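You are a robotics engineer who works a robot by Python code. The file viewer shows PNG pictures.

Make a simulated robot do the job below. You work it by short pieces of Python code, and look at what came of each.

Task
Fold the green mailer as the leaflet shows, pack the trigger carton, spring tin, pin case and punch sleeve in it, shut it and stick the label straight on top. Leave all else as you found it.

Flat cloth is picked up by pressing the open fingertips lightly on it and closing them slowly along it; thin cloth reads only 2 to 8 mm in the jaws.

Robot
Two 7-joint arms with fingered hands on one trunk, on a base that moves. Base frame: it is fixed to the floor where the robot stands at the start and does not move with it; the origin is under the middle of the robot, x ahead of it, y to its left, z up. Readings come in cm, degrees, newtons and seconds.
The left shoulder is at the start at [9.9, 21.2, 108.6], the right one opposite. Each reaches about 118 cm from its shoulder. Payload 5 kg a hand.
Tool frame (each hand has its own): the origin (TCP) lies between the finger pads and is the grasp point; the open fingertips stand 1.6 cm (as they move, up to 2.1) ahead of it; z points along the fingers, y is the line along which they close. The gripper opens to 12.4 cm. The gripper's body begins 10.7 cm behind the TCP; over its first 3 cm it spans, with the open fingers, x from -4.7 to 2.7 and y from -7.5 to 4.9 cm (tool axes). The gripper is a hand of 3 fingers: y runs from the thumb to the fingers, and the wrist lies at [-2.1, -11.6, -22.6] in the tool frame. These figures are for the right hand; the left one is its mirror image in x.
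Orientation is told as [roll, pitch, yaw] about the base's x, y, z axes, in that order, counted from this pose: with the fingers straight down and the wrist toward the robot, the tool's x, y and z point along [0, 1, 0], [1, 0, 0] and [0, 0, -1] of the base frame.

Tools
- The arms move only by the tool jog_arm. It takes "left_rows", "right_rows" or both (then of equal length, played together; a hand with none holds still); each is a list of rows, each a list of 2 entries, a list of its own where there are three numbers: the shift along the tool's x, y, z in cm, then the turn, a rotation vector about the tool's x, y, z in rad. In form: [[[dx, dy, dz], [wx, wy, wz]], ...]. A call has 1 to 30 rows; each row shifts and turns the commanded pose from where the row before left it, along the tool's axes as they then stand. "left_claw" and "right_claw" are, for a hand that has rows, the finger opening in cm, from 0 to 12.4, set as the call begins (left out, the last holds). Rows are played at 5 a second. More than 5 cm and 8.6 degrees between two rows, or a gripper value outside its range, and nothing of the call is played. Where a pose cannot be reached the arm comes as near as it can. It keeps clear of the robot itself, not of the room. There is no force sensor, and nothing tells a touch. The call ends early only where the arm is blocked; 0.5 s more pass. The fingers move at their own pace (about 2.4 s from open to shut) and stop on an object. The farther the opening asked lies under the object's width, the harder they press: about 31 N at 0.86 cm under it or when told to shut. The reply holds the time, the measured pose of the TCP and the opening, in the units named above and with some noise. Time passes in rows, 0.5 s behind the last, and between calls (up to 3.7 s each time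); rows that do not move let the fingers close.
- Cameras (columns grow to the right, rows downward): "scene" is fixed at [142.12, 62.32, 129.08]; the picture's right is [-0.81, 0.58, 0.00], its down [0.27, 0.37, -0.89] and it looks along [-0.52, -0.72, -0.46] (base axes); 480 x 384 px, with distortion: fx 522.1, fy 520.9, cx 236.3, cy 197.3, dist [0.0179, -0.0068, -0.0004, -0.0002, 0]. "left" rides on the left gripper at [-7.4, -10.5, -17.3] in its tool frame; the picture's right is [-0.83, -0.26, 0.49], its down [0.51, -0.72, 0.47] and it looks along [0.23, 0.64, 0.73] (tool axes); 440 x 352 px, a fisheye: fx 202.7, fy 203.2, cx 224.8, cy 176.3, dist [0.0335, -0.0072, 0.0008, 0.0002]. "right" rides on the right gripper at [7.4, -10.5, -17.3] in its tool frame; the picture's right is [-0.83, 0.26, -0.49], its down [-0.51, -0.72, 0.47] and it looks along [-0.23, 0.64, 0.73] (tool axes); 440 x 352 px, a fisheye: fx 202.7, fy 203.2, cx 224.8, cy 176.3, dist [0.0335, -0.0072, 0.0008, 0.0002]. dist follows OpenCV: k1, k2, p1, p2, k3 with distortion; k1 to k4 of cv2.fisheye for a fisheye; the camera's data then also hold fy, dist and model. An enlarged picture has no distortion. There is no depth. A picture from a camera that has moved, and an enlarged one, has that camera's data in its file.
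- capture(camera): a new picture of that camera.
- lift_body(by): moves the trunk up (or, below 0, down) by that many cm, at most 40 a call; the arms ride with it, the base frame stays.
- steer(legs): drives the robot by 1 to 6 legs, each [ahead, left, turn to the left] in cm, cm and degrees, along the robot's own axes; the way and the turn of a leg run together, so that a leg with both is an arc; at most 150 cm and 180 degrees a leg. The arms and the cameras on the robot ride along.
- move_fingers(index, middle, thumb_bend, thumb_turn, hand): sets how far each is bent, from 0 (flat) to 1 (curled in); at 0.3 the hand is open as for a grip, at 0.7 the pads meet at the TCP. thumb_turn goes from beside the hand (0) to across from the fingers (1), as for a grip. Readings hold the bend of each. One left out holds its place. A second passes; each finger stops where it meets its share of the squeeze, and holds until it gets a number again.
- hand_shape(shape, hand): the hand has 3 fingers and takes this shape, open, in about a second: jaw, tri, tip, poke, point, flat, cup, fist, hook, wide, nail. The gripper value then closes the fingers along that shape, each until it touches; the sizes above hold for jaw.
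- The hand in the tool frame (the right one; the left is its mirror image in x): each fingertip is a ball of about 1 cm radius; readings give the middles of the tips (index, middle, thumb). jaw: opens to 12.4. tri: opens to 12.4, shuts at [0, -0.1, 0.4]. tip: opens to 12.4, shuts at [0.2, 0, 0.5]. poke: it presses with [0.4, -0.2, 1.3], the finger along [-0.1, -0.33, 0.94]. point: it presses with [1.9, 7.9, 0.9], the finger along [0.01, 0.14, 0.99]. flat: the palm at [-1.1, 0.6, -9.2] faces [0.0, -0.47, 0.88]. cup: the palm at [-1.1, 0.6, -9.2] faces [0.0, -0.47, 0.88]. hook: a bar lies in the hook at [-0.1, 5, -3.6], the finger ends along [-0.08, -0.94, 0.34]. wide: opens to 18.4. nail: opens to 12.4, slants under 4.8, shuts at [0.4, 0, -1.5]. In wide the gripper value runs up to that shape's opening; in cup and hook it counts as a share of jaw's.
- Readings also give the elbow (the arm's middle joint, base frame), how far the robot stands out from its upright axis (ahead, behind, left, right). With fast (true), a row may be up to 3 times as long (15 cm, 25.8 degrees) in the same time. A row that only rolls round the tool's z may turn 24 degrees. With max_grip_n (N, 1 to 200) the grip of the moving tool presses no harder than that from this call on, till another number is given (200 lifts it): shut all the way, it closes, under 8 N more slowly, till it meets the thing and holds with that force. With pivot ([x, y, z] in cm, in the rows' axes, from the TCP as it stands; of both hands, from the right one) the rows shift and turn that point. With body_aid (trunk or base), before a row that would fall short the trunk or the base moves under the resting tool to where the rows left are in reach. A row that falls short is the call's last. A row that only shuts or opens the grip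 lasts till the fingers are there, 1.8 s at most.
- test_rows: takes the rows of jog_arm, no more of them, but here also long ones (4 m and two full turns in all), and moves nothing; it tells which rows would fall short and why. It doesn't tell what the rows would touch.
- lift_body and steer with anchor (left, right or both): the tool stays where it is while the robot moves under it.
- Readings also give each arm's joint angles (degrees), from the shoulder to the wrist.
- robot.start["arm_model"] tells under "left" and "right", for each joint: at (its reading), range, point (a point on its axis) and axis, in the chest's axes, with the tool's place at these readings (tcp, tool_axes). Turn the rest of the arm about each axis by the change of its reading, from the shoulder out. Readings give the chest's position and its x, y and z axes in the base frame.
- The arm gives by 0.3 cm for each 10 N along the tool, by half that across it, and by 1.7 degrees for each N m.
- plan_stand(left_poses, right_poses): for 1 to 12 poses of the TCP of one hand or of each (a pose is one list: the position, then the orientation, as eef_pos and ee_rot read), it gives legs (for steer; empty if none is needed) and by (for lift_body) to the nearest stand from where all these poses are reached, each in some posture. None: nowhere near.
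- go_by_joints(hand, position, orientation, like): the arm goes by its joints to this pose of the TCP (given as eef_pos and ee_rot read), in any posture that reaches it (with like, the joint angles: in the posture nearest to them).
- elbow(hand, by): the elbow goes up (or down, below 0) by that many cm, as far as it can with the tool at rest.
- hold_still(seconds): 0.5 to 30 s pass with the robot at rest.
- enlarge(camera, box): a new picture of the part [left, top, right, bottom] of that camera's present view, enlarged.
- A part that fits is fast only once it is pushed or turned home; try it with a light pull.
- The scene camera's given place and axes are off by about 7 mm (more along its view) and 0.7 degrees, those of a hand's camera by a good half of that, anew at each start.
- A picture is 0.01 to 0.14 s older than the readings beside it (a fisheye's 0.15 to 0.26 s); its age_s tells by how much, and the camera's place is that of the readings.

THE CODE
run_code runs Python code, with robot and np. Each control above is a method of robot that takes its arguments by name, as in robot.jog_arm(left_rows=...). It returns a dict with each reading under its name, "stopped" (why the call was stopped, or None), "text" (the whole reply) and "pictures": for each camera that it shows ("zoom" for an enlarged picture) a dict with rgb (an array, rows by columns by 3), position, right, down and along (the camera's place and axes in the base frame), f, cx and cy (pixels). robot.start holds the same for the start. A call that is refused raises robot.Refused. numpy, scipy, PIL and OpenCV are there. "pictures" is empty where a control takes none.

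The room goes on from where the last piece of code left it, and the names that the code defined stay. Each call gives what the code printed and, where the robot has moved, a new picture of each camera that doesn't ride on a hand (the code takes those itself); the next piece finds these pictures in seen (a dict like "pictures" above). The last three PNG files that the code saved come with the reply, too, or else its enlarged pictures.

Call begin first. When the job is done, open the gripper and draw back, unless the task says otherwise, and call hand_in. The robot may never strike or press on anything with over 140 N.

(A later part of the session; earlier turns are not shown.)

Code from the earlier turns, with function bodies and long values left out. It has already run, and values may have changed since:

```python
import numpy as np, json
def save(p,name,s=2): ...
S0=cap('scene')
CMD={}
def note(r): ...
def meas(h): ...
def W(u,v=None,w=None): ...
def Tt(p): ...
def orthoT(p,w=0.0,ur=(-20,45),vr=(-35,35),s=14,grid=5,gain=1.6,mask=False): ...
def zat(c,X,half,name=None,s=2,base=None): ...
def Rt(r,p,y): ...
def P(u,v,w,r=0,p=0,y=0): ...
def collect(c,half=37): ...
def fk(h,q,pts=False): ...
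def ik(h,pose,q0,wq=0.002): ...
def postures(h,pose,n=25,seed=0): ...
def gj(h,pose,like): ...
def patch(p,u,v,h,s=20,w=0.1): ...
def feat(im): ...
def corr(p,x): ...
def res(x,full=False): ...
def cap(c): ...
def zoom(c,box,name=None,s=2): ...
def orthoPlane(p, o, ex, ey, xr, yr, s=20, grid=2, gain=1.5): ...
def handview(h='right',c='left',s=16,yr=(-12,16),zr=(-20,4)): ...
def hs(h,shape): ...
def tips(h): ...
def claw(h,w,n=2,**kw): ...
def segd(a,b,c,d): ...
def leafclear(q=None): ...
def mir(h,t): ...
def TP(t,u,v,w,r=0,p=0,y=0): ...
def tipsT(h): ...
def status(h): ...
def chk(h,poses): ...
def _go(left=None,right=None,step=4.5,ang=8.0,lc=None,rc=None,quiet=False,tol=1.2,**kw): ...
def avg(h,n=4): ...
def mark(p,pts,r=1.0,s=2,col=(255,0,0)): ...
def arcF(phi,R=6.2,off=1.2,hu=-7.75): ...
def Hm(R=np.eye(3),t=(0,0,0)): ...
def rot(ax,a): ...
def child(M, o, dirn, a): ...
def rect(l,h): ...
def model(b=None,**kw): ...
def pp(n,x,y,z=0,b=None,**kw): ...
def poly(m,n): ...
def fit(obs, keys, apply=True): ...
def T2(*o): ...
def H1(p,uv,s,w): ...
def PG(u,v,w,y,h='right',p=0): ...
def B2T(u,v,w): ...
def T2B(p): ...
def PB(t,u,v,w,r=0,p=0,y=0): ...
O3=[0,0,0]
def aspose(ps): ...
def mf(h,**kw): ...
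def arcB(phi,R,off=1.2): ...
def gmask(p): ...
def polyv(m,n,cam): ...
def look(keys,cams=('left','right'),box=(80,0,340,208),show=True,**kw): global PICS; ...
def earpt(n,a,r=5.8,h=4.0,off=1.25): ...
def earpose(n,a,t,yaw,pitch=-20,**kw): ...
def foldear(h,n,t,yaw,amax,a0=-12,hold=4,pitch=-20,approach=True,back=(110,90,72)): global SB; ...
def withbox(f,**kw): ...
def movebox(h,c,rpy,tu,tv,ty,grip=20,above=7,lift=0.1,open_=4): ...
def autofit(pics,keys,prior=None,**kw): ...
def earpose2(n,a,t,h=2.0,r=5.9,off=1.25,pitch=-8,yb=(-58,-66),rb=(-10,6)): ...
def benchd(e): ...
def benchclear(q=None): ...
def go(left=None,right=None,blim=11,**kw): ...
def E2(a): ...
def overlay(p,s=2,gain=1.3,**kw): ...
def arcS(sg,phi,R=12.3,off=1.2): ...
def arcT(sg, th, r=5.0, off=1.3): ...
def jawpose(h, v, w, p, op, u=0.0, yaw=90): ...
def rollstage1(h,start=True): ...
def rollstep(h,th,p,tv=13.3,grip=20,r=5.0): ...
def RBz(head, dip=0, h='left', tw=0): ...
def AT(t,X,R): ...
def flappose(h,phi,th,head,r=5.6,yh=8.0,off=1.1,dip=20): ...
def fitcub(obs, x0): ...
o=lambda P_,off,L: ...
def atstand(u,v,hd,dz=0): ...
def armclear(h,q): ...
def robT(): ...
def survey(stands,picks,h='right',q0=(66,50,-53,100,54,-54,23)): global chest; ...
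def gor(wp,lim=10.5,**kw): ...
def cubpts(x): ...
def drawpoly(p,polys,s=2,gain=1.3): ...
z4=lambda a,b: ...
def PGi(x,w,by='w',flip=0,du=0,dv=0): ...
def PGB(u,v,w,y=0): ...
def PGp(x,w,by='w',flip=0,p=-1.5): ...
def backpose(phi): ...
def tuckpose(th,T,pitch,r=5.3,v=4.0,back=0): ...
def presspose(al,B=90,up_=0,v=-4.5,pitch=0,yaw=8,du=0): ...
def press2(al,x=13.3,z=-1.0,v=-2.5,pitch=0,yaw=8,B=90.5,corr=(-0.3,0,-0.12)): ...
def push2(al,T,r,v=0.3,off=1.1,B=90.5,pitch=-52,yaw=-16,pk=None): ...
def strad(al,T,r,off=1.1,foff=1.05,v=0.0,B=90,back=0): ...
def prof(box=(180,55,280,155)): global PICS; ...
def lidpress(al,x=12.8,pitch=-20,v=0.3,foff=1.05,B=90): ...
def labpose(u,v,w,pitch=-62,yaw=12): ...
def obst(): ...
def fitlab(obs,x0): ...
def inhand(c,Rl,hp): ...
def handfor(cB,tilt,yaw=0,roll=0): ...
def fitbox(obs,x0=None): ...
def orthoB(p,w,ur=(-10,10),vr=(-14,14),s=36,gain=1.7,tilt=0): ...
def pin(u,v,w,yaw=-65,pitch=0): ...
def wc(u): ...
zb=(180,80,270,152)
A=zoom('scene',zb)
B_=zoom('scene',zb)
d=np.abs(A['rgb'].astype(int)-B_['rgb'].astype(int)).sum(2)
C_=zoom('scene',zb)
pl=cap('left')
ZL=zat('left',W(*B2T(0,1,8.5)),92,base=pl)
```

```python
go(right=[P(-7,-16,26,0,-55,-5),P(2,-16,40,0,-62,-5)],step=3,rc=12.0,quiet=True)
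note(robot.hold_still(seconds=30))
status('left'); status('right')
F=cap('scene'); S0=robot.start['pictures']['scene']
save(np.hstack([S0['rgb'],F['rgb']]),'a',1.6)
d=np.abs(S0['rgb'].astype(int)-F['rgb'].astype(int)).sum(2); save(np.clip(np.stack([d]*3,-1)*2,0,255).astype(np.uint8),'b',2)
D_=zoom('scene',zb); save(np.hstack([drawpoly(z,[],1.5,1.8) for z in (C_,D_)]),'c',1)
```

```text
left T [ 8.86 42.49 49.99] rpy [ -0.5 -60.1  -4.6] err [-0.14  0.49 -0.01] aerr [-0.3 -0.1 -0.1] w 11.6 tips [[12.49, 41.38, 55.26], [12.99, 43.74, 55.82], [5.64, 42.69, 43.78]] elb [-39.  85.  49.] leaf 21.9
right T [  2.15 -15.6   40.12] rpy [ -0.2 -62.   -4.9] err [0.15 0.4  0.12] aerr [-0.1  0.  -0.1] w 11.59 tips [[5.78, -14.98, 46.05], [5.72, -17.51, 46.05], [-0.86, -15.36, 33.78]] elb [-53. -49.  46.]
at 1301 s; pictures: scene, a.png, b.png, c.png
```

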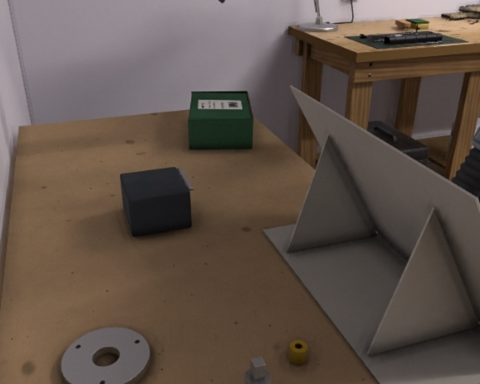

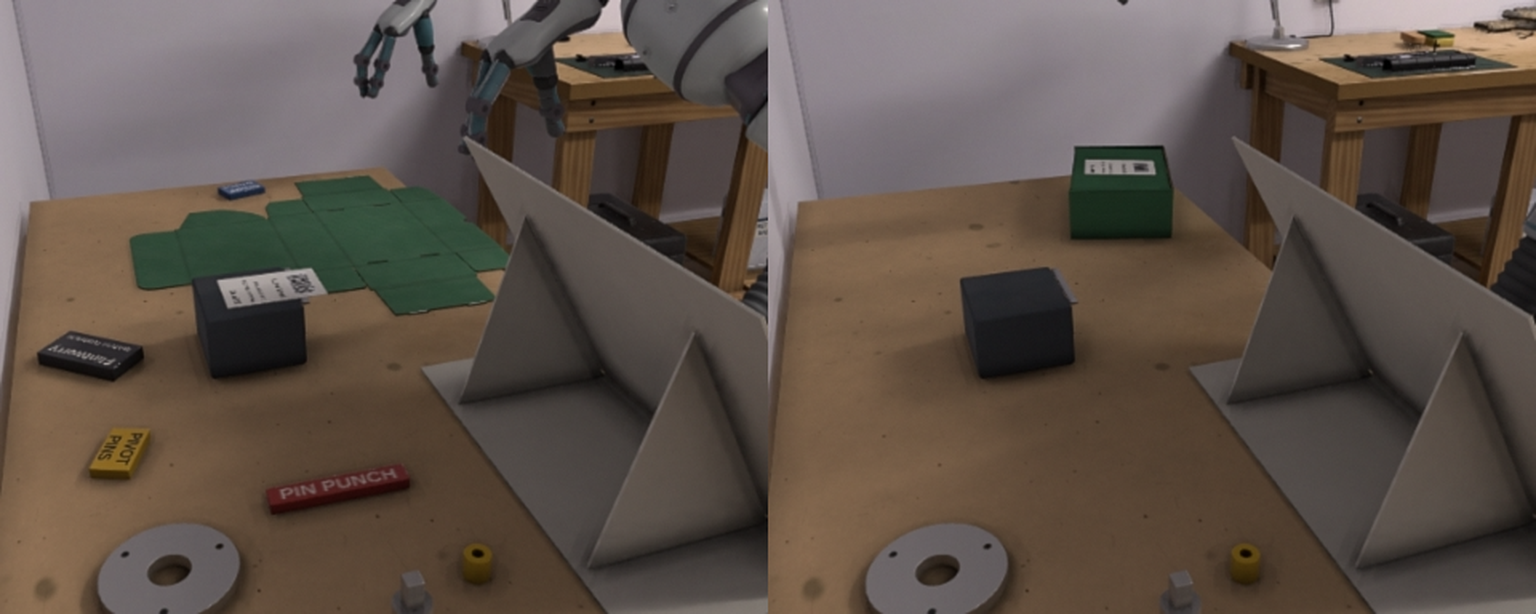

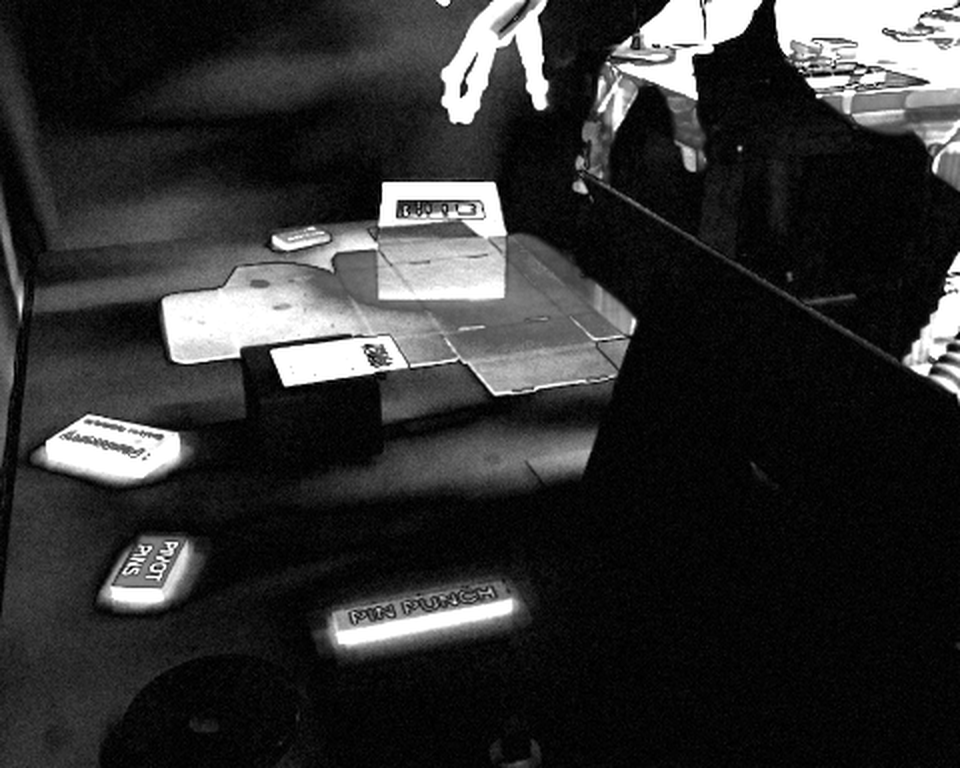

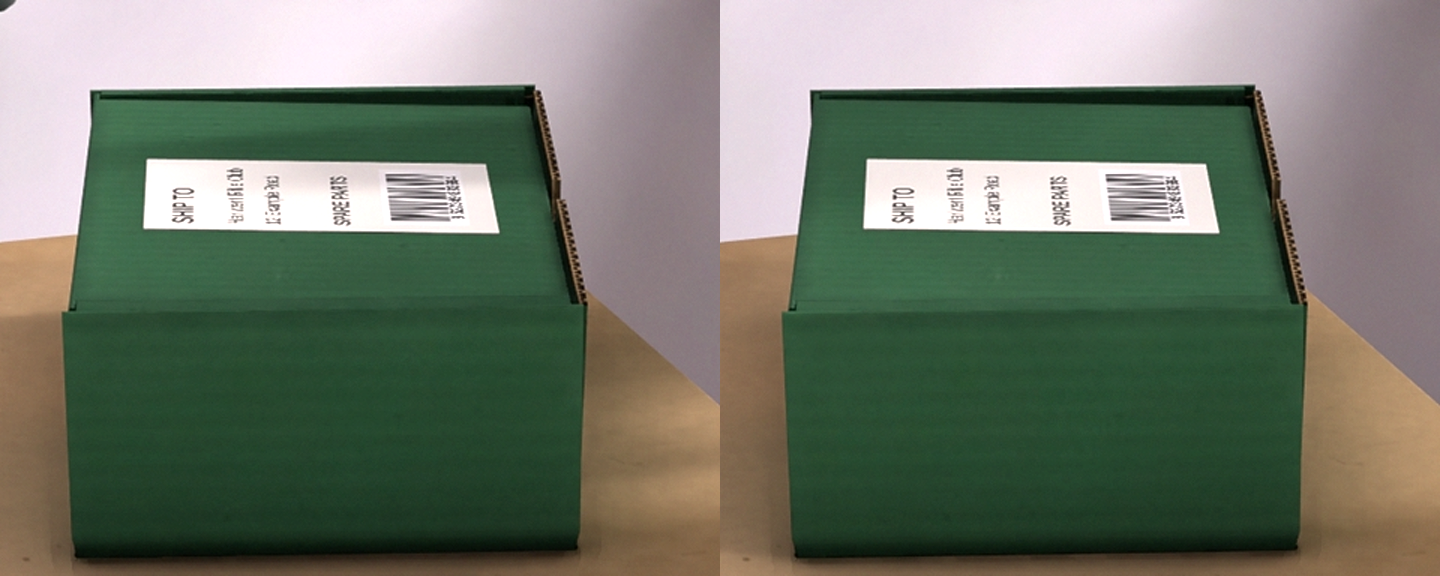

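Request:
hand_in()

```text
Handed in.
```

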